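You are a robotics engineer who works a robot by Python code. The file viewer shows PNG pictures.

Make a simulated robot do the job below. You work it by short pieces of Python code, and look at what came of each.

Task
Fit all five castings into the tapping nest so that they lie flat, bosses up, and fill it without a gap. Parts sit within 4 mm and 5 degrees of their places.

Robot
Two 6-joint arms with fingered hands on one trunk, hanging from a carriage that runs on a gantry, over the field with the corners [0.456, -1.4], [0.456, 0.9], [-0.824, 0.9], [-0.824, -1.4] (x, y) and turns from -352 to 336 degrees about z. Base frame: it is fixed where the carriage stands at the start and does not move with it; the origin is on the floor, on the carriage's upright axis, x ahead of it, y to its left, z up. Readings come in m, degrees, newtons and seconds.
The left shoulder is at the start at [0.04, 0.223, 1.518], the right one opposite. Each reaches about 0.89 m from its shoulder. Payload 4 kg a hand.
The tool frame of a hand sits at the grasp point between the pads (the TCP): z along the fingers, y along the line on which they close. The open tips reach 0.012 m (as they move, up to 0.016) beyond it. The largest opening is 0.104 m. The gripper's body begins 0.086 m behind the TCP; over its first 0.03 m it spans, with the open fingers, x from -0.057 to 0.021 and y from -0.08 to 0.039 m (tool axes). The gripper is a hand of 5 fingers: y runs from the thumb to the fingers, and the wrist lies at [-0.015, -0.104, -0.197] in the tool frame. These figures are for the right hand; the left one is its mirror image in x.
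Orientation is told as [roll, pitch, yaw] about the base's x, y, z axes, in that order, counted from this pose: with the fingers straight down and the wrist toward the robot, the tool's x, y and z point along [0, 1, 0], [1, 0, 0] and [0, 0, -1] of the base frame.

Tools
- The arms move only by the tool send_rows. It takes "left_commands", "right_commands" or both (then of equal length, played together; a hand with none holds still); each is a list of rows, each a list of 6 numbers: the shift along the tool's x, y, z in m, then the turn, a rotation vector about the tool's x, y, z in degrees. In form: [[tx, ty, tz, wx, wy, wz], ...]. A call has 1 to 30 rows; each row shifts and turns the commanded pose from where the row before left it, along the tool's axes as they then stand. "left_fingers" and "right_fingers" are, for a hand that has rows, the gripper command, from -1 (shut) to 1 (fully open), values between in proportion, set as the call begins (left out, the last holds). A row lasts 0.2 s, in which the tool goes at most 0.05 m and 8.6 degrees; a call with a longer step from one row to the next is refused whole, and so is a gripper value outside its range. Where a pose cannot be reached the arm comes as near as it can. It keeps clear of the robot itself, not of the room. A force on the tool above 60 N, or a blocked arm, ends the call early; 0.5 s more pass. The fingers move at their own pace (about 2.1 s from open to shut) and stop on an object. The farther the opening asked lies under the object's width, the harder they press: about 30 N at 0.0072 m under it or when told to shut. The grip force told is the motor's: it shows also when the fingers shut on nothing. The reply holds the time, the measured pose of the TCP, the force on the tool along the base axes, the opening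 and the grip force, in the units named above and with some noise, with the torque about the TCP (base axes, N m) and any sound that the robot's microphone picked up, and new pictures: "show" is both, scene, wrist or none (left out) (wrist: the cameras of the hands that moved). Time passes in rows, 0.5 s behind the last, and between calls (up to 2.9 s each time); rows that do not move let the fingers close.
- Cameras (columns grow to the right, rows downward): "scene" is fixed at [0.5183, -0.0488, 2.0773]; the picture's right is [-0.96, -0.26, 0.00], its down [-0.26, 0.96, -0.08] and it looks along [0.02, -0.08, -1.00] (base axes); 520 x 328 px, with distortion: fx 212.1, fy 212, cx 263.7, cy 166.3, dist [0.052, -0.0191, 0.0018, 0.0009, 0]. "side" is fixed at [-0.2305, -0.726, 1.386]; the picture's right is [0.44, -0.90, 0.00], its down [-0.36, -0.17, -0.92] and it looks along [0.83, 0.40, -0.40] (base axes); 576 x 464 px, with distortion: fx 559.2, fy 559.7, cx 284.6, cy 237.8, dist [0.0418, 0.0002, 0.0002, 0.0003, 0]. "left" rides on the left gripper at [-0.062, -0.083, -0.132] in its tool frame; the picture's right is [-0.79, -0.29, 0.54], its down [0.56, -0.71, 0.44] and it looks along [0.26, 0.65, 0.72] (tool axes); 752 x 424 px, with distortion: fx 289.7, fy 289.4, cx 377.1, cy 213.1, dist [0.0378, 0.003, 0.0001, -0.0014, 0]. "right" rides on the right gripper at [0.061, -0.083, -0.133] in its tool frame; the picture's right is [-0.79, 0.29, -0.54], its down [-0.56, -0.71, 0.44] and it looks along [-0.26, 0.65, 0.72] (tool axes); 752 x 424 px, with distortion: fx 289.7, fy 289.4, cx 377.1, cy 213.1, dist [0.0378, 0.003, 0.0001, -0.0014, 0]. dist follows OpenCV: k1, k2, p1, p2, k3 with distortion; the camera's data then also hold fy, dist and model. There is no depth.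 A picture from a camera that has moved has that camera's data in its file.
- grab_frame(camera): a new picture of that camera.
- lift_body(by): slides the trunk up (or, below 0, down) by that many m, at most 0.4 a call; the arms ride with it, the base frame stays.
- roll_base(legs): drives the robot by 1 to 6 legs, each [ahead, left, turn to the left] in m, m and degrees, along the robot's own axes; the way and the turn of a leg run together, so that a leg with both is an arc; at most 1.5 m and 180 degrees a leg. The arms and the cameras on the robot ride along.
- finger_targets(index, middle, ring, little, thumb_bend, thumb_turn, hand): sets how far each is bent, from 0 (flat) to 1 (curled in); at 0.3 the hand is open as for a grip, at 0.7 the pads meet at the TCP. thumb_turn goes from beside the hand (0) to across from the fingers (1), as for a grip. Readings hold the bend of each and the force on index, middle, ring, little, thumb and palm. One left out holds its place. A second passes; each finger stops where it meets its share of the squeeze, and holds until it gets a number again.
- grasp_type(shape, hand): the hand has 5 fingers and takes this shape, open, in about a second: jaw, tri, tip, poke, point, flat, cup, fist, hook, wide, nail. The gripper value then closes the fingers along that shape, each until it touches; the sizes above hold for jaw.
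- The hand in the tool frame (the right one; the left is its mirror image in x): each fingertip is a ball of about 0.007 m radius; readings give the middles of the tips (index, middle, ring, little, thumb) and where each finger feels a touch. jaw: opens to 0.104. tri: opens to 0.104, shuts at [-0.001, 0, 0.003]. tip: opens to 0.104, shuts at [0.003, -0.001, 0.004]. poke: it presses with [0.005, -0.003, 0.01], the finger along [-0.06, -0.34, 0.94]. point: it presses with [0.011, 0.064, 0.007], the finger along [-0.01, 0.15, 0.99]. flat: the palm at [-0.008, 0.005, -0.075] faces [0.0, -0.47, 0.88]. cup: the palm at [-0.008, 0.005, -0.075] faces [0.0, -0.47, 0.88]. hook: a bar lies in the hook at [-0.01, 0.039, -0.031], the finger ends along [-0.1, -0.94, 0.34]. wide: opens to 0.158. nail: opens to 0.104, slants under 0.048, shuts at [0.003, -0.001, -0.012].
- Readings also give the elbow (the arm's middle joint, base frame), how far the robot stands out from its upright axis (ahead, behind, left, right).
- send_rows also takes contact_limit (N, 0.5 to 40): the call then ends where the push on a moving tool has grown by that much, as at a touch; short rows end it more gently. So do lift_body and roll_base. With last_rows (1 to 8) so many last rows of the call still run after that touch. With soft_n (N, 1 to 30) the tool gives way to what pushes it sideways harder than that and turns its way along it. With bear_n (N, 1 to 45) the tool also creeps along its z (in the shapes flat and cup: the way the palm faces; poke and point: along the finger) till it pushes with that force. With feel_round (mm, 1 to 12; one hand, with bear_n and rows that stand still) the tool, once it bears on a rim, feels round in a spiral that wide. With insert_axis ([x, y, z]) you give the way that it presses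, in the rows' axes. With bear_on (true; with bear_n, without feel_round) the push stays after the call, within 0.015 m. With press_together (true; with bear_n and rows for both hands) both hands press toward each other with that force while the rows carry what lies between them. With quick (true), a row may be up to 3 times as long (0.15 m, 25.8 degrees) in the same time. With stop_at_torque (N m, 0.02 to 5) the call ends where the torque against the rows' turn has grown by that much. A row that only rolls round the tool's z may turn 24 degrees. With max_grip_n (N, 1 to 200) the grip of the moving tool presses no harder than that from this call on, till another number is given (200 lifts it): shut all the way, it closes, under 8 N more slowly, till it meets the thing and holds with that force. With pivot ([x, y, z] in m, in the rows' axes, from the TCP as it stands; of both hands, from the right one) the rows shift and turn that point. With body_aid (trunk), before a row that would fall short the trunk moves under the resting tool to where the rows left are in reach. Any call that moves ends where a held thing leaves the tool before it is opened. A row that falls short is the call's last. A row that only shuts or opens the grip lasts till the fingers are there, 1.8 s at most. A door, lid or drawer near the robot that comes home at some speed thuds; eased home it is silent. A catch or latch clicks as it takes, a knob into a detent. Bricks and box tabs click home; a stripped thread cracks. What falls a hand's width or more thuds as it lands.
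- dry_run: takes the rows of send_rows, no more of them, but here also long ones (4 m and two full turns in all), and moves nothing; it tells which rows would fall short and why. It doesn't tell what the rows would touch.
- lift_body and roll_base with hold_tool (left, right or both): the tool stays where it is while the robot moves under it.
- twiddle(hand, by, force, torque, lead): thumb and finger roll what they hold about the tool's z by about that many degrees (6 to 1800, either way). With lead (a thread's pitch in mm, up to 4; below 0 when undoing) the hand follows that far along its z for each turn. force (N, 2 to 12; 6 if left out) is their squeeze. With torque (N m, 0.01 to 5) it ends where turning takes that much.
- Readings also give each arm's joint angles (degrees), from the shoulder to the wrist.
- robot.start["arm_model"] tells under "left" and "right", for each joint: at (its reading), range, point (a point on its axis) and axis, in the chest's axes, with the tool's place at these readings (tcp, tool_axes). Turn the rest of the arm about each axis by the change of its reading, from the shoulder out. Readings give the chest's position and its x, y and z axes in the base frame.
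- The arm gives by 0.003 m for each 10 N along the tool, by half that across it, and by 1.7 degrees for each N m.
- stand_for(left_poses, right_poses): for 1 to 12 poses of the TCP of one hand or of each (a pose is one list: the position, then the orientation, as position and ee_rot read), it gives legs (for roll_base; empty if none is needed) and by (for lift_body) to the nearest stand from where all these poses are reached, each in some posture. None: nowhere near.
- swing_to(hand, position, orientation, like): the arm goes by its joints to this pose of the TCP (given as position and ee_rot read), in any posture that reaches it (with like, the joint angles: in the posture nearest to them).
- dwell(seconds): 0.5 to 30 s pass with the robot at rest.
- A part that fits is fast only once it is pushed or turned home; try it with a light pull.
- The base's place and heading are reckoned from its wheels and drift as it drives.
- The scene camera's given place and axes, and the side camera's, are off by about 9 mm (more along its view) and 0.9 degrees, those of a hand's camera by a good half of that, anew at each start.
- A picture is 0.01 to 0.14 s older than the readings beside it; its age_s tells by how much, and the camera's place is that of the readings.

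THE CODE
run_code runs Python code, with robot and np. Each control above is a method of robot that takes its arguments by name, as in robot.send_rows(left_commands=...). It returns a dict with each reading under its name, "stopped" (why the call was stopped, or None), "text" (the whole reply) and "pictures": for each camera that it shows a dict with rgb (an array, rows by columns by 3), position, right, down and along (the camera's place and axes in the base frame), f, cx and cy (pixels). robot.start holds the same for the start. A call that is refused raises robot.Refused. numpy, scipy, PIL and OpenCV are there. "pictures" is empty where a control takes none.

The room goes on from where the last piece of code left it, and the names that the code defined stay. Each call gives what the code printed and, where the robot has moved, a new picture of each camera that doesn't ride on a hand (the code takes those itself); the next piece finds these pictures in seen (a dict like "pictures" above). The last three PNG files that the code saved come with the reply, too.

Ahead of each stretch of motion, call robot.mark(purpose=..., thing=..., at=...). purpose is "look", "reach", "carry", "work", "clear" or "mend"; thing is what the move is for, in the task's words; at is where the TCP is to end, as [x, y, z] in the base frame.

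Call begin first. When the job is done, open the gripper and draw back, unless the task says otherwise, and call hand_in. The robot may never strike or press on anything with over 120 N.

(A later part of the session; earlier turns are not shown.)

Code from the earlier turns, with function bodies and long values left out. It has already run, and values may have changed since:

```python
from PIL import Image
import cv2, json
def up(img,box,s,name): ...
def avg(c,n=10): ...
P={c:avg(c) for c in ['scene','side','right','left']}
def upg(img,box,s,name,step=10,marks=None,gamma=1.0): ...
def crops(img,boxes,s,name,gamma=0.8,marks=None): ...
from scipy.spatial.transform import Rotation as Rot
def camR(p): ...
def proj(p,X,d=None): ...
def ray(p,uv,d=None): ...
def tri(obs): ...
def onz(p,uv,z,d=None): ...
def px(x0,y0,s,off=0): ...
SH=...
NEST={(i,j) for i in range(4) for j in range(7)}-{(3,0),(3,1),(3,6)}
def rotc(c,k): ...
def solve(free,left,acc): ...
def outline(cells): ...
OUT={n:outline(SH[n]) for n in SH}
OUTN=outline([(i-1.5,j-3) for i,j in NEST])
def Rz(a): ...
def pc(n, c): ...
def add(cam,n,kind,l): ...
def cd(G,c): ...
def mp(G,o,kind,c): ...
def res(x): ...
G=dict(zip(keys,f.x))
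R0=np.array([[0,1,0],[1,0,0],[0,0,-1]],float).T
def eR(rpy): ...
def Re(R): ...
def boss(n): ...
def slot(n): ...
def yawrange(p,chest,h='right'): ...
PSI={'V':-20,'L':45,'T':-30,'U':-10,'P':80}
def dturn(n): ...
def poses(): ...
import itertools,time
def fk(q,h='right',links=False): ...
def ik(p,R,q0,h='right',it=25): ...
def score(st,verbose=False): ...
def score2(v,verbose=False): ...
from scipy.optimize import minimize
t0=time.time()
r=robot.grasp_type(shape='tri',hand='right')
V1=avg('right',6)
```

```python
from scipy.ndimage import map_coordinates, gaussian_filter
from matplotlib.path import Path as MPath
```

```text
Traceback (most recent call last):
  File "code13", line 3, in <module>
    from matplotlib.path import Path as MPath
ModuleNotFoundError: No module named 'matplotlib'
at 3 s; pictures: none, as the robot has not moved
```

```python
from scipy.ndimage import map_coordinates, gaussian_filter
G.update(br=.0095,hr=.004,dx=0.,dy=0.,da=0.)
def seg(C,z,n_per,L0):
    X=[];T=[]
    for i in range(len(C)):
        a,b=C[i],C[(i+1)%len(C)]; n=max(3,int(round(L0[i]*n_per)))
        m=.12/L0[i]; t=np.linspace(m,1-m,n)[:,None]
        X.append(np.c_[a+(b-a)*t,np.full(n,z)]); T.append(np.tile(np.r_[(b-a)/np.linalg.norm(b-a),0],(n,1)))
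    return np.vstack(X),np.vstack(T)
def lens(C): return np.linalg.norm(np.roll(C,-1,0)-C,axis=1)
RECT=np.array([[-1,-1],[1,-1],[1,1],[-1,1]],float)
def circ(r,z,n):
    a=np.arange(n)*2*np.pi/n; return np.c_[r*np.cos(a),r*np.sin(a),np.full(n,z)],np.c_[-np.sin(a),np.cos(a),0*a]
def local(g,o):
    if o=='N':
        C=OUTN[0]*g['cell']+OUTN[1]*g['gn']; Ln=lens(OUTN[0]); z=g['zp']
        O=RECT*(np.array([2,3.5])*g['cell']+g['gn']+g['ww']); Pp=np.array([[g['px0'],-g['py']],[g['px1'],-g['py']],[g['px1'],g['py']],[g['px0'],g['py']]])
        parts=[seg(C,z+g['wh'],4,Ln),seg(C,z,3,Ln),seg(O,z+g['wh'],3,[5,8,5,8]),seg(Pp,z,2,[6,10,6,10])]
    else:
        C=OUT[o][0]*g['cell']-OUT[o][1]*g['g']; Ln=lens(OUT[o][0])
        parts=[seg(C,g['th'],5,Ln),seg(C,0,4,Ln),circ(g['br'],g['th']+g['bh'],20),circ(g['hr'],g['th']+g['bh'],12)]
    return np.vstack([p[0] for p in parts]),np.vstack([p[1] for p in parts]),np.concatenate([np.full(len(p[0]),i) for i,p in enumerate(parts)])
def inside(g,o,Q):
    c=g['cell']; e=.0002
    def incells(cells,x,y,m):
        r=np.ones(x.shape,bool)
        for dx in(-m,m):
            for dy in(-m,m):
                i=np.round((x+dx)/c).astype(int); j=np.round((y+dy)/c).astype(int)
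                r&=np.isin(i*100+j,[a*100+b for a,b in cells])
        return r
    x,y,z=Q[...,0],Q[...,1],Q[...,2]
    if o=='N':
        w=(abs(x)<2*c+g['gn']+g['ww']-e)&(abs(y)<3.5*c+g['gn']+g['ww']-e)&(z<g['zp']+g['wh']-e)
        free=np.zeros(x.shape,bool); m=max(g['gn'],0)+e
        for dx in(-m,m):
            for dy in(-m,m): free|=incells(NEST,x+1.5*c+dx,y+3*c+dy,0)
        return w&~free
    return (incells(SH[o],x,y,g['g']+e)&(z>-e)&(z<g['th']-e))|((np.hypot(x,y)<g['br']-e)&(z>0)&(z<g['th']+g['bh']-e))
def opose(g,v,key):
    # key: 'N', piece on table 'L', in nest 'Ln', held 'Lh'
    if key[1:2]=='h':
        R=v['tR']@Rot.from_rotvec([g[key+'rx'],g[key+'ry'],0]).as_matrix()@R0.T@Rz(g[key+'a'])
        t=v['tp']+v['tR']@np.array([g[key+'x'],g[key+'y'],g[key+'z']])-R@[0,0,g['th']+g['bh']/2]
        return R,t
    return Rz(g[key+'a']),np.array([g[key+'x'],g[key+'y'],g['zt']+(g['zp'] if key[1:2]=='n' else 0)])
def vproj(g,v,X):
    if v.get('pre'):
        c0=np.array([.5,-.4,0]); X=(X-c0)@Rz(g['da']).T+c0+[g['dx'],g['dy'],0]
    d=cd(g,v['cam'])
    if v['cam']=='right': d=d+cd(g,v['id']+'_')
    return proj(v,X,d)
def wpts(g,v,key,cache=None):
    if cache is not None:
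        if key[0] not in cache: cache[key[0]]=local(g,key[0])
        X,T,K=cache[key[0]]
    else: X,T,K=local(g,key[0])
    R,t=opose(g,v,key); return X@R.T+t,T@R.T,K
def visible(g,v,key):
    X,T,K=wpts(g,v,key); c=np.array(v['position']); D=c-X; D/=np.linalg.norm(D,axis=1)[:,None]
    Q=X[:,None]+D[:,None]*np.r_[np.arange(.0008,.02,.0008),np.arange(.02,.09,.002)][None,:,None]
    ok=np.ones(len(X),bool)
    for k2 in v['objs']:
        R,t=opose(g,v,k2); ok&=~inside(g,k2[0],(Q-t)@R).any(1)
    uv=vproj(g,v,X); H,W=v['rgb'].shape[:2]
    Xc=(X-c)@camR(v); ok&=(Xc[:,2]>.03)&(np.hypot(Xc[:,0],Xc[:,1])<1.7*Xc[:,2])
    ok&=(uv[:,0]>4)&(uv[:,0]<W-5)&(uv[:,1]>4)&(uv[:,1]<H-5)
    if v.get('mask') is not None:
        ok&=v['mask'][np.clip(uv[:,1].round().astype(int),0,H-1),np.clip(uv[:,0].round().astype(int),0,W-1)]==0
    return ok
def match(g,v,key,rng):
    X,T,K=wpts(g,v,key); idx=np.where(visible(g,v,key))[0]
    if len(idx)==0: return None
    uv=vproj(g,v,X[idx]); t=vproj(g,v,X[idx]+T[idx]*1e-4)-uv; t/=np.linalg.norm(t,axis=1)[:,None]; n=np.c_[-t[:,1],t[:,0]]
    s=np.arange(-rng-1,rng+1.01,.25)
    if 'sm' not in v: v['sm']=gaussian_filter(np.sqrt(v['rgb'].astype(np.float32)/255)*255,(.5,.5,0))
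    prof=0
    for a in(-1,0,1):
        p=uv[:,None]+n[:,None]*s[None,:,None]+a*t[:,None]*np.where(K[idx]>=2 if key!='N' else 0*idx,.4,1)[:,None,None]
        prof=prof+np.stack([map_coordinates(v['sm'][...,c],[p[...,1],p[...,0]],order=1,mode='nearest') for c in range(3)],-1)/3
    d=np.linalg.norm(gaussian_filter(prof,(0,2,0),order=(0,1,0)),axis=-1)*4
    w=d*np.exp(-.5*(s/(rng*.9))**2); pk=np.zeros_like(d,bool); pk[:,1:-1]=(d[:,1:-1]>=d[:,:-2])&(d[:,1:-1]>d[:,2:]); pk[:,abs(s)>rng]=False
    w=w*pk; j=np.clip(w.argmax(1),1,len(s)-2); ar=np.arange(len(idx)); a,b,c=d[ar,j-1],d[ar,j],d[ar,j+1]
    off=s[j]+.25*.5*(a-c)/np.minimum(a-2*b+c,-1e-6); good=(w.max(1)>0)&(b>4)
    return dict(idx=idx[good],uv=(uv+n*off[:,None])[good],n=n[good],w=np.clip(b[good]/15,.3,1),K=K[idx][good])
def mkmask(polys,shape=(424,752)):
    m=np.zeros(shape,np.uint8)
    for p in polys: cv2.fillPoly(m,[np.array(p,np.int32)],1)
    return m
VIEWS={}
def addview(p,id,cam,objs,mask=None,pre=False,r=None):
    v=dict(p); v.update(id=id,cam=cam,objs=list(objs),mask=mask,pre=pre)
    if cam=='right':
        for i in range(6): G.setdefault(id+'_'+str(i),0.)
        Rc=camR(v); v['tR']=Rc@MOUNT_R.T; v['tp']=np.array(v['position'])-v['tR']@MOUNT_t
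    VIEWS[id]=v; return v
# nominal mount from the two stands
Rs=[];ts=[]
for p,rr in [(robot.start['pictures']['right'],robot.start),(V1,V1['r'])]:
    Rt=eR(rr['right_ee_rot']); Rs.append(Rt.T@camR(p)); ts.append(Rt.T@(p['position']-np.array(rr['right_position'])))
print(Rs,ts)
L_=[robot.grab_frame(camera='right') for _ in range(3)]
print(L_[0].keys(),[l['pictures']['right']['position'] for l in L_],[l['pictures']['right']['along'] for l in L_])
MOUNT_R=Rot.from_matrix(Rs).mean().as_matrix(); MOUNT_t=np.mean(ts,0)
M_open=mkmask([[(752,424),(305,424),(308,380),(330,340),(362,325),(368,290),(385,280),(392,245),(408,222),(395,220),(392,205),(370,200),(372,178),(400,153),(458,124),(500,112),(752,150)]])
ALL=['N','L','T','U','V','P']
addview(P['right'],'r0','right',ALL,mkmask([[(752,424),(305,424),(308,380),(330,340),(362,325),(368,290),(385,280),(392,245),(408,222),(395,220),(392,205),(370,200),(372,178),(400,153),(458,124),(500,112),(752,150)]]),pre=True)
addview(V1,'r1','right',ALL,M_open)
addview(avg('side'),'s1','side',ALL)
addview(P['scene'],'c0','scene',ALL)
def overlay(v,box=None,s=2,name='a.png',g=None,gamma=.8,keys=None):
    g=g or G
    H,W=v['rgb'].shape[:2]; box=box or (0,0,W,H); im=upg(v['rgb'],box,s,name,step=50 if s<4 else 10,gamma=gamma)
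    for key in keys or v['objs']:
        X,T,K=wpts(g,v,key); ok=visible(g,v,key)
        if not ok.any(): continue
        uv=(vproj(g,v,X[ok])-box[:2]+.5)*s-.5
        for p,k in zip(uv,K[ok]): cv2.circle(im,tuple(np.round(p*16).astype(int)),20,[(255,0,0),(0,255,0),(255,0,255),(0,255,255)][k],-1,cv2.LINE_AA,4)
    Image.fromarray(im).save(name)
overlay(VIEWS['r1'],(0,0,440,424),3)
```

```text
[array([[-0.7881, -0.559 , -0.2578],
       [ 0.289 , -0.7058,  0.6468],
       [-0.5435,  0.4352,  0.7178]]), array([[-0.7894, -0.5569, -0.2583],
       [ 0.2866, -0.7065,  0.6471],
       [-0.5429,  0.4368,  0.7173]])] [array([ 0.0614, -0.0813, -0.1326]), array([ 0.0618, -0.0806, -0.133 ])]
dict_keys(['stopped', 'text', 'taken', 'pictures']) [array([ 0.4624, -0.3588,  1.1949]), array([ 0.4624, -0.3588,  1.1949]), array([ 0.4624, -0.3588,  1.1949])] [array([ 0.6697,  0.1925, -0.7173]), array([ 0.6697,  0.1925, -0.7173]), array([ 0.6697,  0.1925, -0.7173])]
at 3 s; pictures: a.png
```

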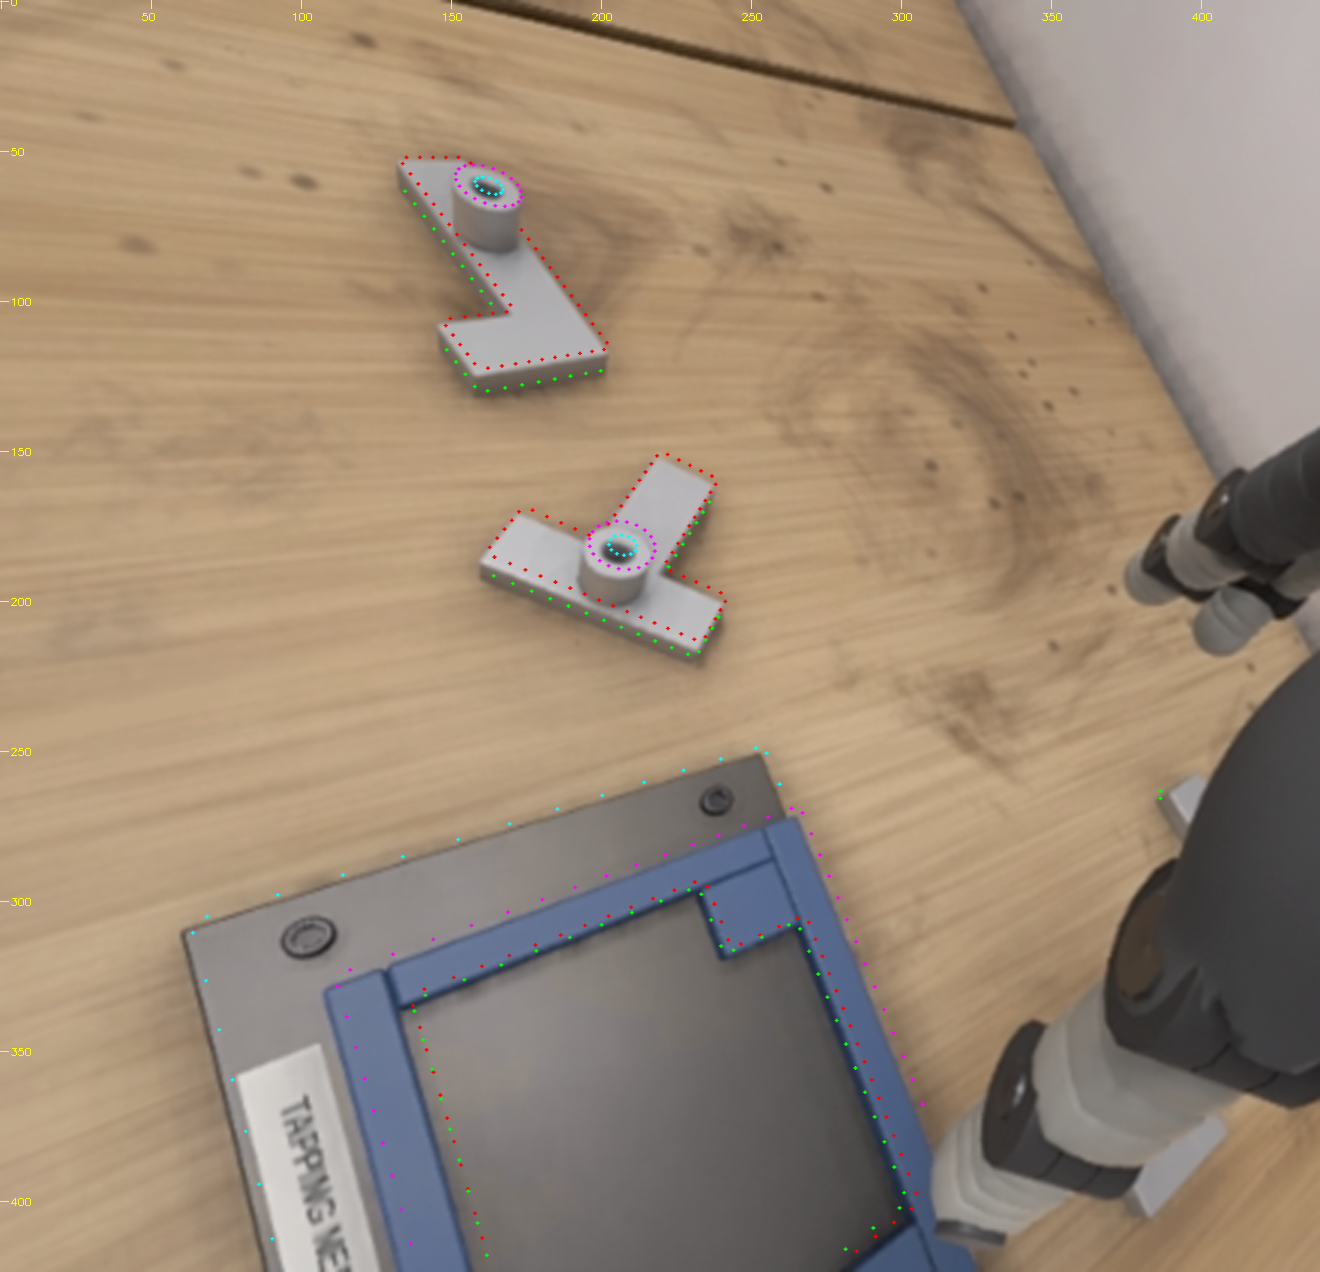

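```python
PRIOR={}
def prior_sd(k):
    if k in PRIOR: return PRIOR[k]
    for c,s in [('side',1.3),('scene',1.3),('right',.55)]:
        if k[:-1]==c: return (0,s*[.005,.005,.009,.009,.009,.009][int(k[-1])])
    if '_' in k: return (0,[.0004,.0004,.0004,.001,.001,.001][int(k[-1])])
    if k in('dx','dy'): return (0,.004)
    if k=='da': return (0,.006)
    return None
SHAPEK=['zt','cell','g','th','bh','gn','zp','wh','ww','px0','px1','py','br','hr']
SIG={'right':.5,'side':.6,'scene':.8}
def okeys(key): return [key+s for s in (['x','y','z','a','rx','ry'] if key[1:2]=='h' else 'xya')]
def fit(ids,free,rngs=(4,2.5,1.5),verbose=True,use=None):
    vs=[VIEWS[i] for i in ids]
    for rng in rngs:
        M=[(v,key,m) for v in vs for key in v['objs'] if (use is None or key in use) for m in [match(G,v,key,rng)] if m is not None and len(m['idx'])>2]
        G0=dict(G)
        def blocks(g,which=None):
            cache={}; out={}
            for i,(v,key,m) in enumerate(M):
                if which is not None and i not in which: continue
                X,_,_=wpts(g,v,key,cache); out[i]=((vproj(g,v,X[m['idx']])-m['uv'])*m['n']).sum(1)
            return out
        W=[m['w']/SIG[v['cam']]/1.5 for v,key,m in M]; st=np.cumsum([0]+[len(w) for w in W])
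        def dep(k):
            if '_' in k: return {i for i,(v,_,_) in enumerate(M) if v['id']==k[:-2]}
            if k[:-1] in SIG: return {i for i,(v,_,_) in enumerate(M) if v['cam']==k[:-1]}
            if k in SHAPEK: return set(range(len(M)))
            if k in('dx','dy','da'): return {i for i,(v,_,_) in enumerate(M) if v['pre']}
            return {i for i,(_,key,_) in enumerate(M) if k in okeys(key)}
        for it in range(4):
            b=blocks(G); r=np.concatenate([b[i] for i in range(len(M))]); w=np.concatenate(W)/np.sqrt(1+(r/(.3*rng))**2)
            if it%2==0:
                J=np.zeros((len(r),len(free)))
                for j,k in enumerate(free):
                    g=dict(G); g[k]+=1e-5
                    for i,x in blocks(g,dep(k)).items(): J[st[i]:st[i+1],j]=(x-b[i])/1e-5
            A=(J*w[:,None]).T@(J*w[:,None]); y=-(J*w[:,None]).T@(r*w)
            for j,k in enumerate(free):
                mu,s=prior_sd(k) or (G0[k],.1 if k[-1]=='a' else .01)
                A[j,j]+=1/s**2; y[j]+=(mu-G[k])/s**2
            d=np.linalg.solve(A,y)
            for k,x in zip(free,d): G[k]+=x
    sd=dict(zip(free,np.sqrt(np.diag(np.linalg.inv(A))))); b=blocks(G)
    if verbose:
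        print('rms',' '.join(f"{v['id']}:{key}:{len(b[i])}:{np.sqrt(np.mean(b[i]**2)):.2f}" for i,(v,key,m) in enumerate(M)))
        print(' | '.join(f"{k} {G[k]*(57.3 if (k[-1]=='a' or k[-2:] in('rx','ry') or k[-1] in '345') else 1000):.2f}±{sd[k]*(57.3 if (k[-1]=='a' or k[-2:] in('rx','ry') or k[-1] in '345') else 1000):.2f}" for k in free if '_' not in k and k[:2] not in('si','sc')))
    return M,b
def camk(c): return [c+str(i) for i in range(6)]
def fitall(ids=None,rngs=(2.5,1.5),verbose=True):
    ids=ids or list(VIEWS); ks=sorted({k for i in ids for k in VIEWS[i]['objs']})
    free=SHAPEK+sum([okeys(k) for k in ks],[])+camk('right')+camk('side')+camk('scene')+['dx','dy','da']+sum([camk(i+'_') for i in ids if VIEWS[i]['cam']=='right'],[])
    return fit(ids,free,rngs,verbose)
# coarse: slide the new view onto the model first
for i in range(6): PRIOR['r1_'+str(i)]=(0,.01)
fit(['r1'],camk('r1_'),(6,4,2),False); print(cd(G,'r1_'))
for i in range(6): del PRIOR['r1_'+str(i)]
t0=time.time(); M,b=fitall(rngs=(2.5,2,1.5)); print(time.time()-t0)
overlay(VIEWS['r1'],(50,30,340,424),3)
overlay(VIEWS['s1'],(120,240,500,385),4,'b.png')
```

```text
[ 0.0024 -0.0022  0.0032  0.0016 -0.0065 -0.0002]
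rms r0:N:214:0.34 r0:L:42:0.34 r0:T:107:0.28 r0:U:72:0.43 r0:V:108:0.44 r1:N:145:0.46 r1:L:106:0.42 r1:T:112:0.47 s1:N:242:0.39 s1:L:110:0.41 s1:T:101:0.43 s1:U:102:0.50 s1:V:109:0.58 s1:P:84:0.31 c0:N:249:0.45 c0:L:112:0.53 c0:T:116:0.46 c0:U:116:0.47 c0:V:111:0.53 c0:P:98:0.55
zt 861.91±3.96 | cell 23.97±0.18 | g 0.54±0.08 | th 13.12±0.23 | bh 22.35±0.24 | gn 0.29±0.16 | zp 11.34±0.49 | wh 9.76±0.26 | ww 11.93±0.13 | px0 -80.28±0.59 | px1 60.15±0.66 | py 123.94±0.90 | br 9.72±0.15 | hr 4.04±0.14 | Lx 550.59±2.74 | Ly -42.91±2.96 | La 12.77±0.31 | Nx 510.62±2.48 | Ny -397.35±2.19 | Na 0.20±0.22 | Px 654.20±3.21 | Py -675.90±3.42 | Pa 14.04±0.98 | Tx 544.34±2.56 | Ty -198.40±2.32 | Ta 47.51±0.30 | Ux 644.79±2.84 | Uy -448.63±2.45 | Ua 3.66±0.85 | Vx 801.14±3.47 | Vy -401.78±2.63 | Va 8.32±0.56 | right0 0.49±2.19 | right1 -0.38±2.14 | right2 0.83±3.21 | right3 -0.35±0.14 | right4 -0.24±0.13 | right5 -0.19±0.17 | dx 0.88±2.04 | dy 1.40±1.84 | da 0.08±0.12
3.3894338607788086
at 3 s; pictures: a.png, b.png
```

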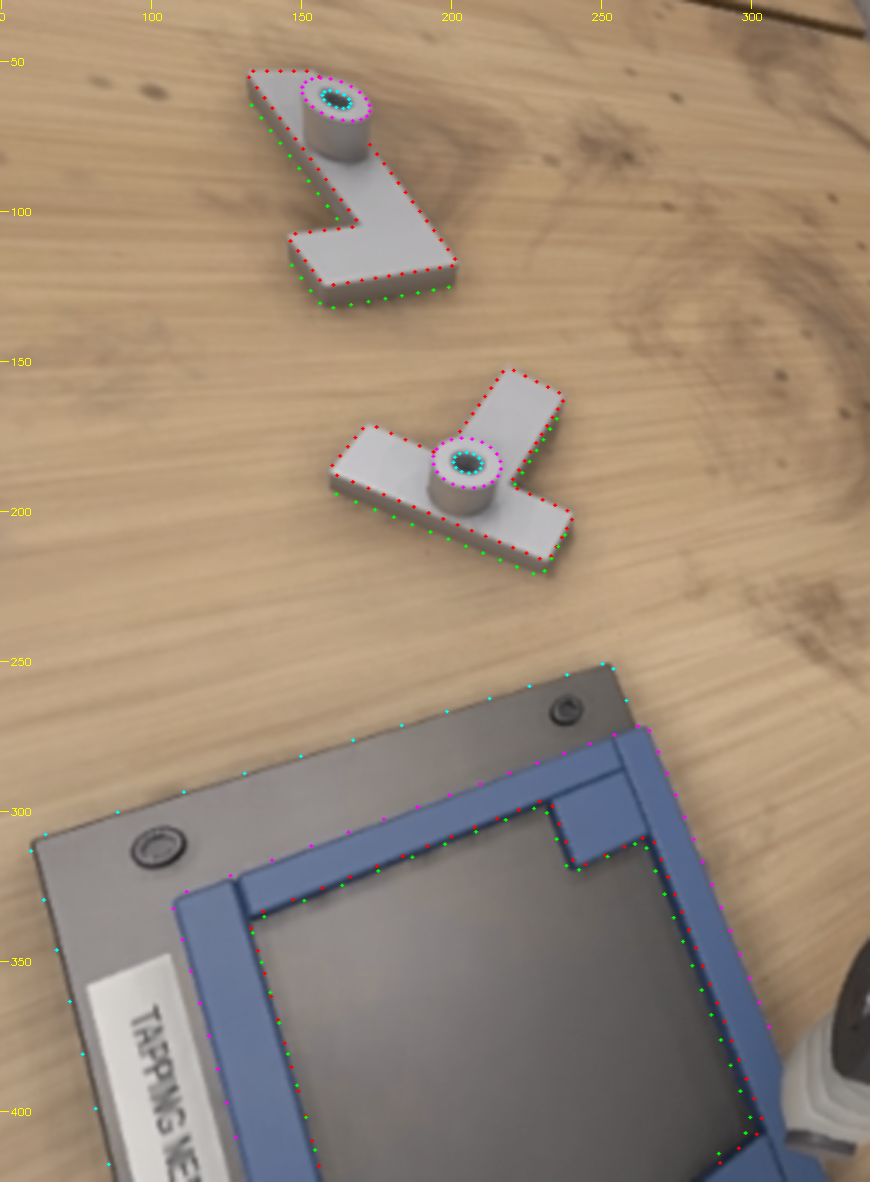

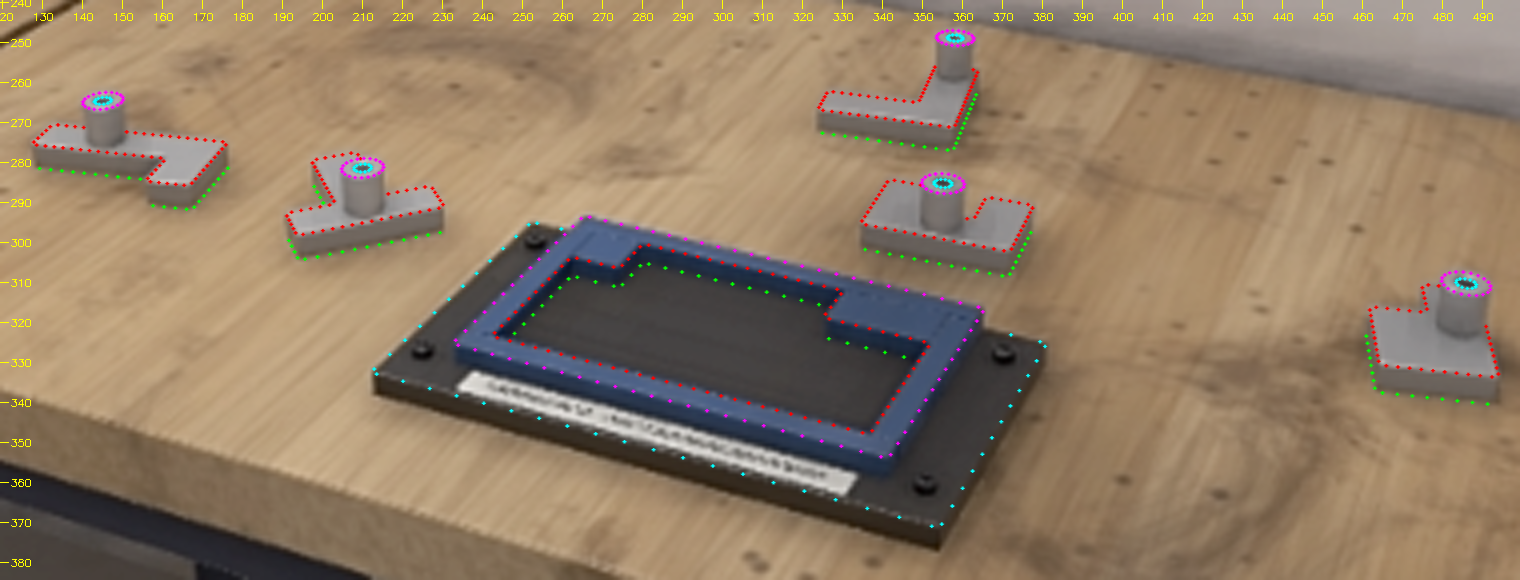

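```python
ST={'r':r}
def cur():
    r=ST['r']; return np.array(r['right_position'],float),eR(r['right_ee_rot'])
def mkrows(way,R1,vmax=.04,wmax=7.5,start=None,rfrac=(0,1),ease=True):
    p0,Ra=start or cur(); pts=np.vstack([p0]+[np.array(w,float) for w in way])
    for _ in range(3 if len(pts)>2 else 0):   # round the corners
        Q=[pts[0]]
        for i in range(len(pts)-1):
            a,b=pts[i],pts[i+1]
            if i>0: Q.append(a+(b-a)*min(.25,.03/max(np.linalg.norm(b-a),1e-9)))
            if i<len(pts)-2: Q.append(b+(a-b)*min(.25,.03/max(np.linalg.norm(b-a),1e-9)))
        pts=np.vstack(Q+[pts[-1]])
    s=np.r_[0,np.cumsum(np.linalg.norm(np.diff(pts,axis=0),axis=1))]+np.arange(len(pts))*1e-12
    e0=Re(Ra); e1=np.array(R1,float)
    for n in range(1,80):
        u=np.linspace(0,1,n+1)
        if ease: u=.5*u+.5*(1-np.cos(np.pi*u))/2
        Ps=np.c_[[np.interp(u*s[-1],s,pts[:,k]) for k in range(3)]].T
        w=np.clip((u-rfrac[0])/(rfrac[1]-rfrac[0]),0,1); Rs=[eR(e0+(e1-e0)*x) for x in w]
        rows=[np.r_[Rs[i].T@(Ps[i+1]-Ps[i]),np.degrees(Rot.from_matrix(Rs[i].T@Rs[i+1]).as_rotvec())] for i in range(n)]
        A=np.array(rows)
        if np.linalg.norm(A[:,:3],axis=1).max()<=vmax and np.linalg.norm(A[:,3:],axis=1).max()<=wmax: return A.tolist()
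def brief(r):
    print('t',r['t'],'stop',r['stopped'],'p',r['right_position'],'rot',r['right_ee_rot'],'F',r['right_contact_force'],'T',r['right_ft_torque'],'w',r['right_width'],'gf',r['right_gripper_force'])
    print('   tips',r['right_fingertips'][:2]+r['right_fingertips'][4:],'ff',r['right_finger forces'],'q',r['right_joint angles'],'chest z',r['chest position'][2])
    ex=[l for l in r['text'].split('\n') if not l.startswith(('t:','left_','right_','trunk','robot x','stands','chest'))]
    ex+=[l for l in r['text'].split('\n') if l.startswith('right_') and l.split(':')[0] not in robot.start]
    if ex: print('   ',ex)
def send(rows,**kw):
    r=robot.send_rows(right_commands=rows,**kw); ST['r']=r; brief(r); return r
def gv(w): return -1+2*w/.104
def look(id,objs,mask,n=5):
    p=avg('right',n); v=addview(p,id,'right',objs,mask); v['r']=ST['r']; tp,tR=cur()
    print('mount seen',tR.T@(v['position']-tp),np.degrees(Rot.from_matrix(MOUNT_R.T@tR.T@camR(v)).as_rotvec()))
    return v
VIEWS['r1']['r']=V1['r']; VIEWS['r0']['r']=robot.start
PSI.update(L=90)
tgt=np.array([G['Lx'],G['Ly'],G['zt']+.075]); yw=PSI['L']-dturn('L')
rows=mkrows([tgt+[0,-.05,.05],tgt],[0,0,yw]); print(len(rows),yw)
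d=robot.dry_run(right_commands=rows); print(d['text'])
```

```text
12 102.56923596188687
every row is in reach
right fingertips at the last pose, as now bent (base frame): [[0.528, 0.012, 0.934], [0.548, 0.018, 0.933], [0.578, -0.043, 0.989], [0.594, -0.043, 0.995], [0.564, -0.099, 0.935]]
at 3 s; pictures: scene, side
```

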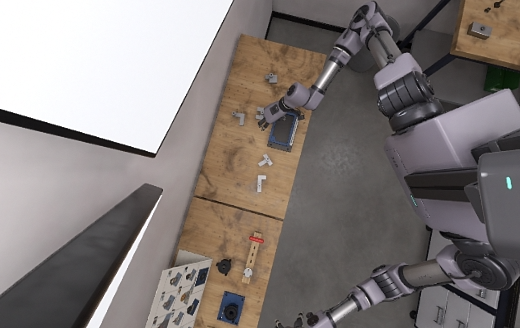

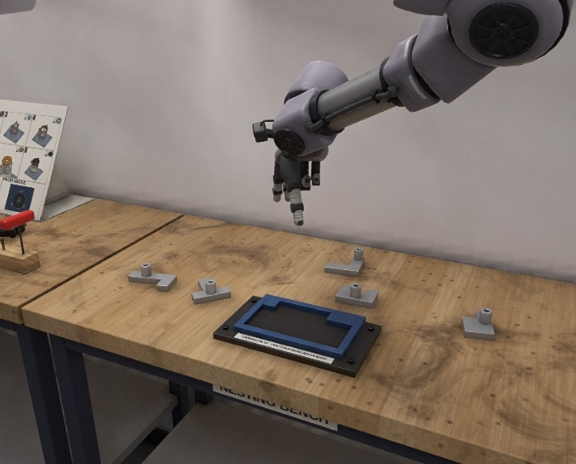

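```python
robot.mark(purpose='reach',thing='L-shaped casting',at=tgt.tolist())
r=send(rows,right_fingers=gv(.044)); print(tgt,yw)
v=look('r2',ALL,None)
overlay(v)
```

```text
t 6.2 stop None p [0.5511, -0.0418, 0.9359] rot [-0.2, 0.0, 102.6] F [-0.3, 0.4, 0.3] T [0.0, 0.0, 0.0] w 0.0443 gf 0.1
   tips [[0.0085, 0.0291, 0.0038], [-0.0103, 0.0299, 0.0042], [0.0002, -0.03, 0.0026]] ff [0.0, 0.0, 0.0, 0.1, 0.0, 0.0] q [14.8, -2.2, 0.0, 76.2, 31.8, -75.7, -68.5] chest z 1.5181
    ["right joints allow a turn about the tool's z of: [40.0, -60.0]"]
[ 0.5506 -0.0429  0.9369] 102.56923596188687
mount seen [ 0.0618 -0.0824 -0.1332] [ 0.0646 -0.1775  0.0339]
at 6 s; pictures: scene, side, a.png
```

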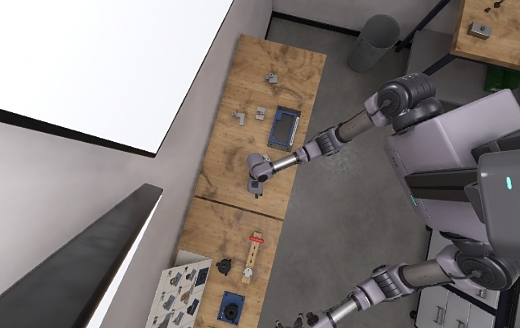

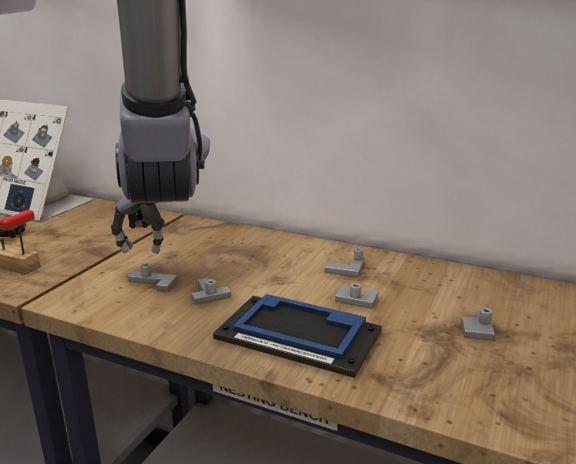

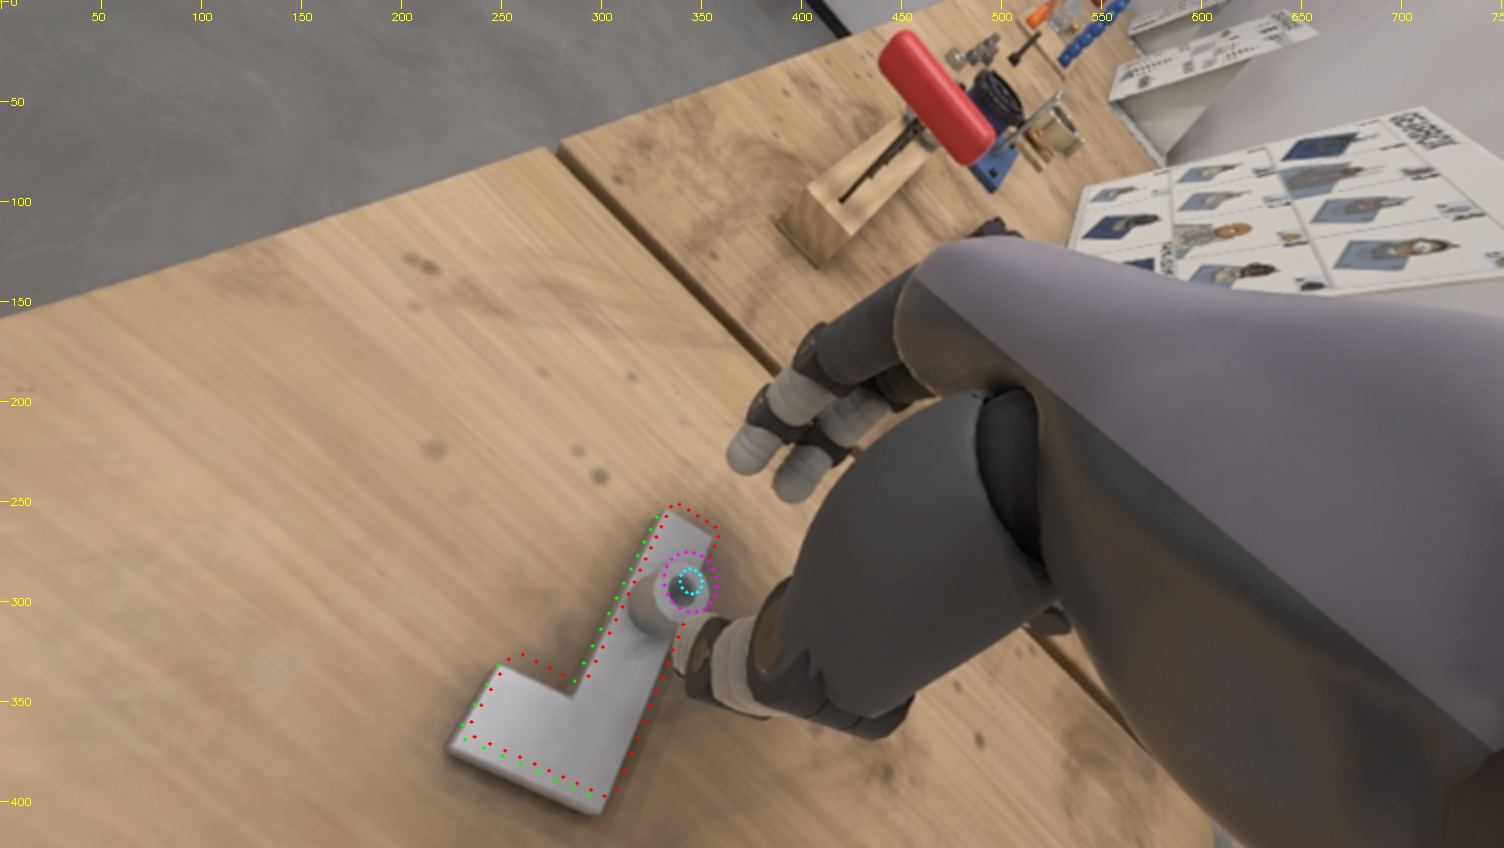

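```python
def prior_sd(k):
    if k in PRIOR: return PRIOR[k]
    for c,s in [('side',1.3),('scene',1.3),('right',.6)]:
        if k[:-1]==c: return (0,s*[.005,.005,.009,.009,.009,.009][int(k[-1])])
    if '_' in k: return (0,[.0006,.0006,.0006,.002,.002,.002][int(k[-1])])
    if k in('dx','dy'): return (0,.004)
    if k=='da': return (0,.006)
    return None
M_44=mkmask([[(752,424),(600,424),(530,325),(460,375),(430,375),(350,360),(332,335),(333,308),(345,302),(372,303),(380,288),(392,280),(398,256),(382,250),(380,238),(362,238),(358,218),(375,190),(400,160),(458,124),(500,108),(752,150)]])
v['mask']=M_44
def snap(v,rngs=(8,5,3),use=None):
    id=v['id']
    for i in range(6): PRIOR[id+'_'+str(i)]=(0,.005 if i<3 else .004)
    fit([id],camk(id+'_'),rngs,False,use); print('snap',cd(G,id+'_'))
    for i in range(6): del PRIOR[id+'_'+str(i)]
snap(v)
M,b=fitall(rngs=(2.5,2,1.5))
def tipdraw(v,box,s,name):
    mk=[]
    for t in v['r']['right_fingertips']:
        X=v['tp']+v['tR']@np.array(t); D=X-v['position']; D/=np.linalg.norm(D); e1=np.cross(D,[0,0,1]); e1/=np.linalg.norm(e1); e2=np.cross(D,e1)
        a=np.linspace(0,2*np.pi,40)[:,None]; mk.append((proj(v,X+.007*(np.cos(a)*e1+np.sin(a)*e2),cd(G,'right')),(255,0,0)))
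    return upg(v['rgb'],box,s,name,marks=mk,gamma=.8)
tipdraw(v,(310,190,430,370),6,'b.png'); tipdraw(VIEWS['r1'],(295,165,430,424),4,'c.png')
overlay(v,(210,240,380,424),6)
for i in ['r0','r1','r2']: print(cd(G,i+'_'))
```

```text
code14:70: RuntimeWarning: invalid value encountered in cast
  ok&=v['mask'][np.clip(uv[:,1].round().astype(int),0,H-1),np.clip(uv[:,0].round().astype(int),0,W-1)]==0
snap [ 0.0028 -0.0028  0.0023 -0.0006  0.0008  0.001 ]
rms r0:N:215:0.36 r0:L:42:0.41 r0:T:107:0.28 r0:U:72:0.40 r0:V:108:0.45 r1:N:145:0.47 r1:L:106:0.42 r1:T:112:0.46 r1:V:3:0.30 s1:N:242:0.39 s1:L:110:0.42 s1:T:101:0.43 s1:U:102:0.51 s1:V:111:0.63 s1:P:84:0.32 c0:N:249:0.45 c0:L:112:0.53 c0:T:116:0.46 c0:U:116:0.47 c0:V:111:0.53 c0:P:97:0.55 r2:L:99:0.55
zt 860.62±3.58 | cell 23.98±0.14 | g 0.58±0.07 | th 13.19±0.21 | bh 22.40±0.20 | gn 0.32±0.15 | zp 11.52±0.47 | wh 9.77±0.26 | ww 11.93±0.12 | px0 -80.31±0.43 | px1 60.17±0.59 | py 123.97±0.65 | br 9.77±0.12 | hr 4.15±0.13 | Lx 553.19±1.61 | Ly -45.49±1.57 | La 12.85±0.26 | Nx 513.35±1.46 | Ny -399.84±1.46 | Na 0.21±0.23 | Px 657.39±2.66 | Py -678.65±2.79 | Pa 14.05±0.99 | Tx 547.07±1.43 | Ty -200.85±1.26 | Ta 47.52±0.30 | Ux 647.76±2.05 | Uy -451.20±1.92 | Ua 3.73±0.85 | Vx 804.17±2.70 | Vy -404.42±2.24 | Va 8.25±0.54 | right0 2.71±1.94 | right1 1.01±1.74 | right2 2.86±2.57 | right3 -0.38±0.15 | right4 -0.17±0.14 | right5 -0.23±0.18 | dx -0.78±1.50 | dy 0.33±1.47 | da 0.08±0.16
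[-0.0001  0.0001  0.0002 -0.0004 -0.0004  0.0002]
[ 0.      0.0001 -0.0001 -0.0006 -0.0005 -0.0007]
[ 0.0002 -0.0001 -0.      0.0001  0.0005 -0.    ]
at 6 s; pictures: b.png, c.png, a.png
```

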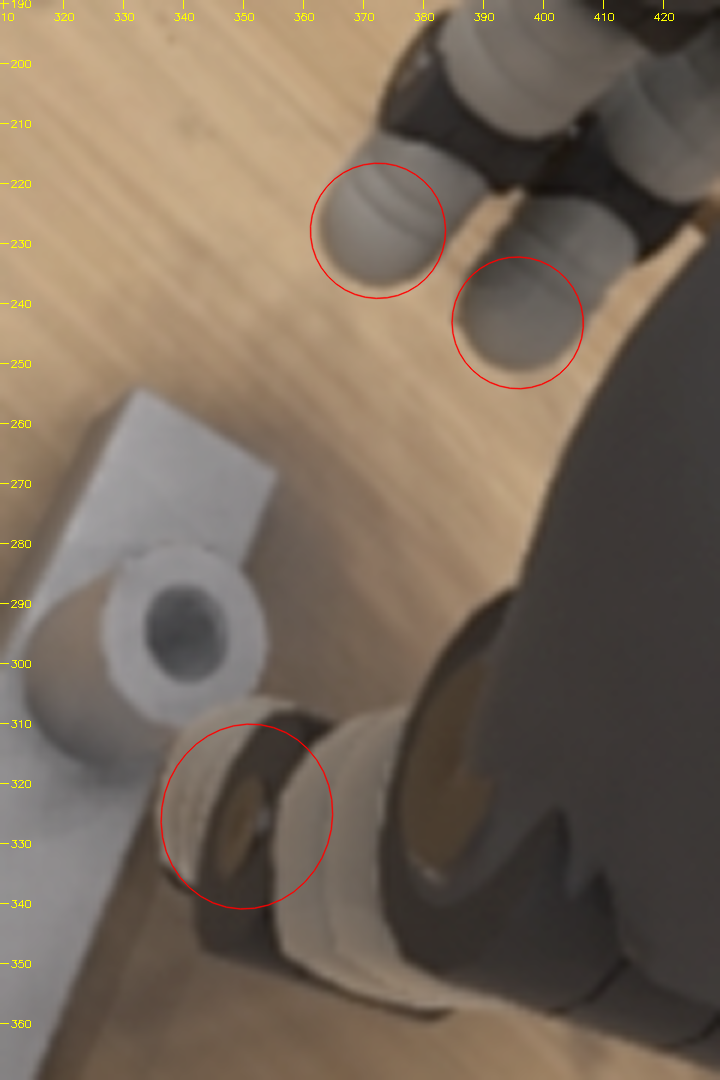

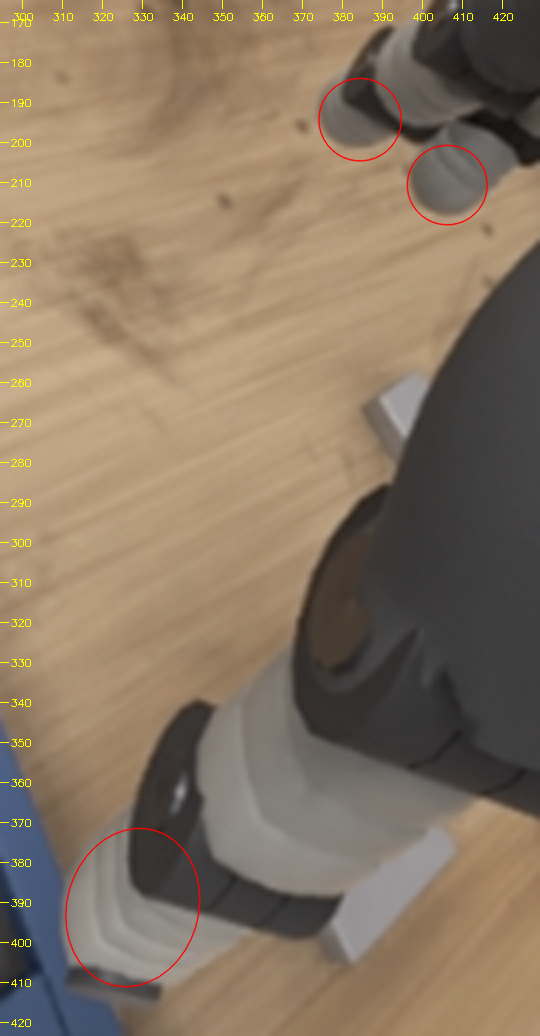

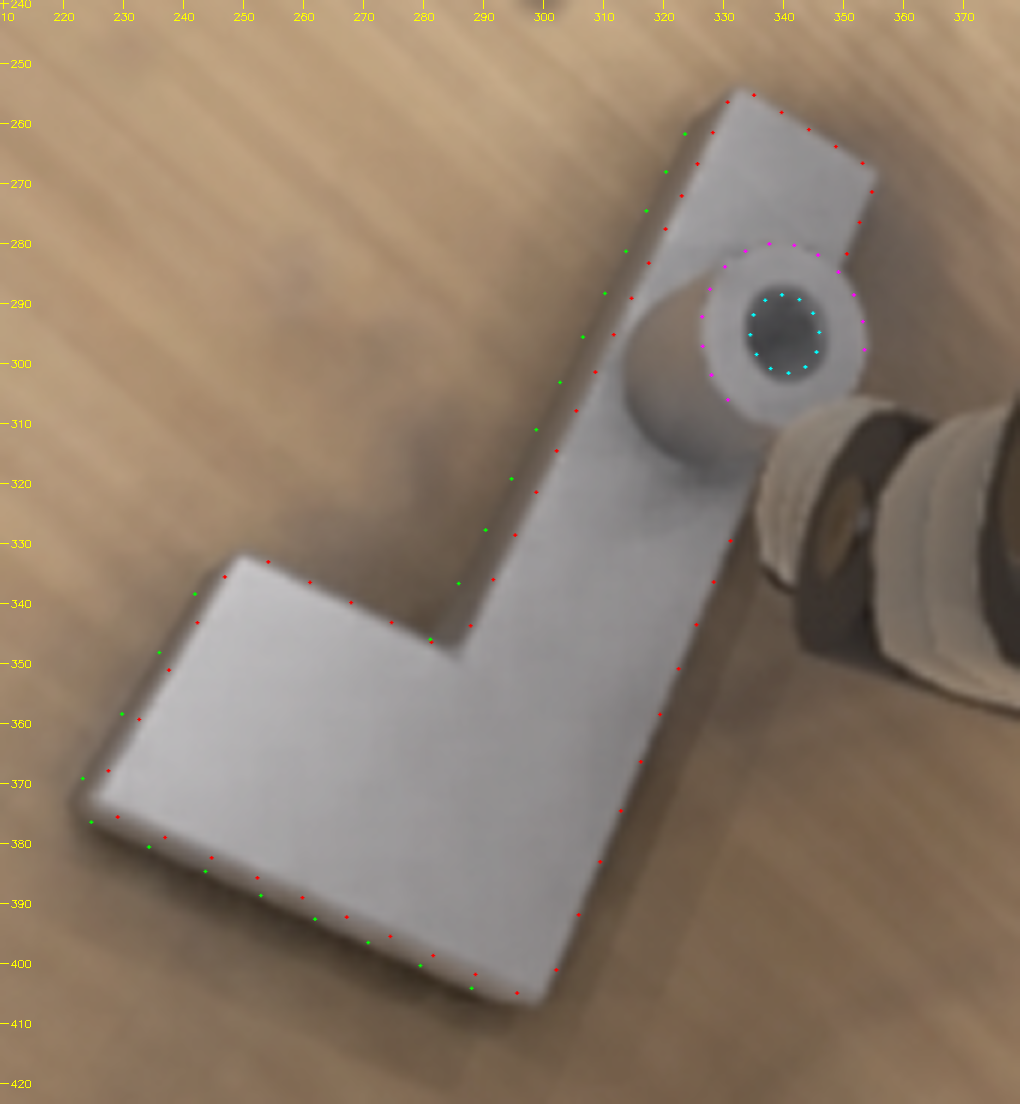

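```python
import warnings; warnings.filterwarnings('ignore')
def grasp_pos(n,yw,h=.0295):
    return np.array([G[n+'x'],G[n+'y'],G['zt']+h])-eR([0,0,yw])@np.array([-.001,.001,0])
tgt=grasp_pos('L',yw,.0305)
robot.mark(purpose='reach',thing='L-shaped casting',at=tgt.tolist())
r=send(mkrows([tgt],[0,0,yw],vmax=.012),contact_limit=4); print(tgt)
v=look('r3',ALL,M_44); snap(v,(4,3))
M,b=fitall(rngs=(2.5,1.5))
overlay(v,(210,180,440,424),4)
s=avg('side',5); upg(s['rgb'],(100,220,200,305),9,'b.png')
```

```text
t 8.4 stop None p [0.5505, -0.0473, 0.8921] rot [0.5, -0.1, 102.5] F [1.0, 0.1, -0.1] T [-0.02, 0.01, -0.04] w 0.0443 gf 0.0
   tips [[0.0085, 0.0291, 0.0038], [-0.0103, 0.0299, 0.0042], [0.0002, -0.03, 0.0026]] ff [0.0, 0.0, 0.1, 0.1, 0.0, 0.1] q [17.0, -1.3, 0.0, 65.2, 34.5, -68.8, -73.4] chest z 1.5181
    ["right joints allow a turn about the tool's z of: [50.0, -40.0]"]
[ 0.5524 -0.0467  0.8911]
mount seen [ 0.0597 -0.0818 -0.1342] [-0.1733 -0.0444 -0.2225]
snap [-0.0011 -0.0003  0.0004  0.0004  0.0009  0.0032]
rms r0:N:216:0.38 r0:L:42:0.40 r0:T:107:0.29 r0:U:72:0.40 r0:V:108:0.45 r1:N:145:0.47 r1:L:106:0.43 r1:T:112:0.47 s1:N:242:0.39 s1:L:110:0.42 s1:T:101:0.44 s1:U:102:0.51 s1:V:111:0.64 s1:P:83:0.27 c0:N:250:0.46 c0:L:112:0.53 c0:T:116:0.46 c0:U:116:0.49 c0:V:111:0.53 c0:P:94:0.55 r2:L:99:0.55 r3:L:80:0.65
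zt 860.96±3.41 | cell 23.95±0.13 | g 0.58±0.06 | th 13.21±0.21 | bh 22.34±0.19 | gn 0.33±0.15 | zp 11.47±0.47 | wh 9.75±0.25 | ww 11.93±0.12 | px0 -80.22±0.37 | px1 60.12±0.57 | py 123.85±0.57 | br 9.82±0.11 | hr 4.18±0.11 | Lx 553.21±1.46 | Ly -45.29±1.45 | La 12.94±0.25 | Nx 513.54±1.34 | Ny -399.27±1.33 | Na 0.22±0.23 | Px 657.45±2.51 | Py -677.81±2.51 | Pa 14.05±0.99 | Tx 547.18±1.26 | Ty -200.48±1.20 | Ta 47.54±0.30 | Ux 647.79±1.86 | Uy -450.58±1.78 | Ua 3.76±0.85 | Vx 804.07±2.42 | Vy -403.77±2.16 | Va 8.40±0.57 | right0 2.39±1.89 | right1 0.61±1.70 | right2 3.03±2.52 | right3 -0.36±0.15 | right4 -0.15±0.14 | right5 -0.23±0.18 | dx -0.84±1.46 | dy 0.24±1.45 | da 0.08±0.16
at 8 s; pictures: scene, side, a.png, b.png
```

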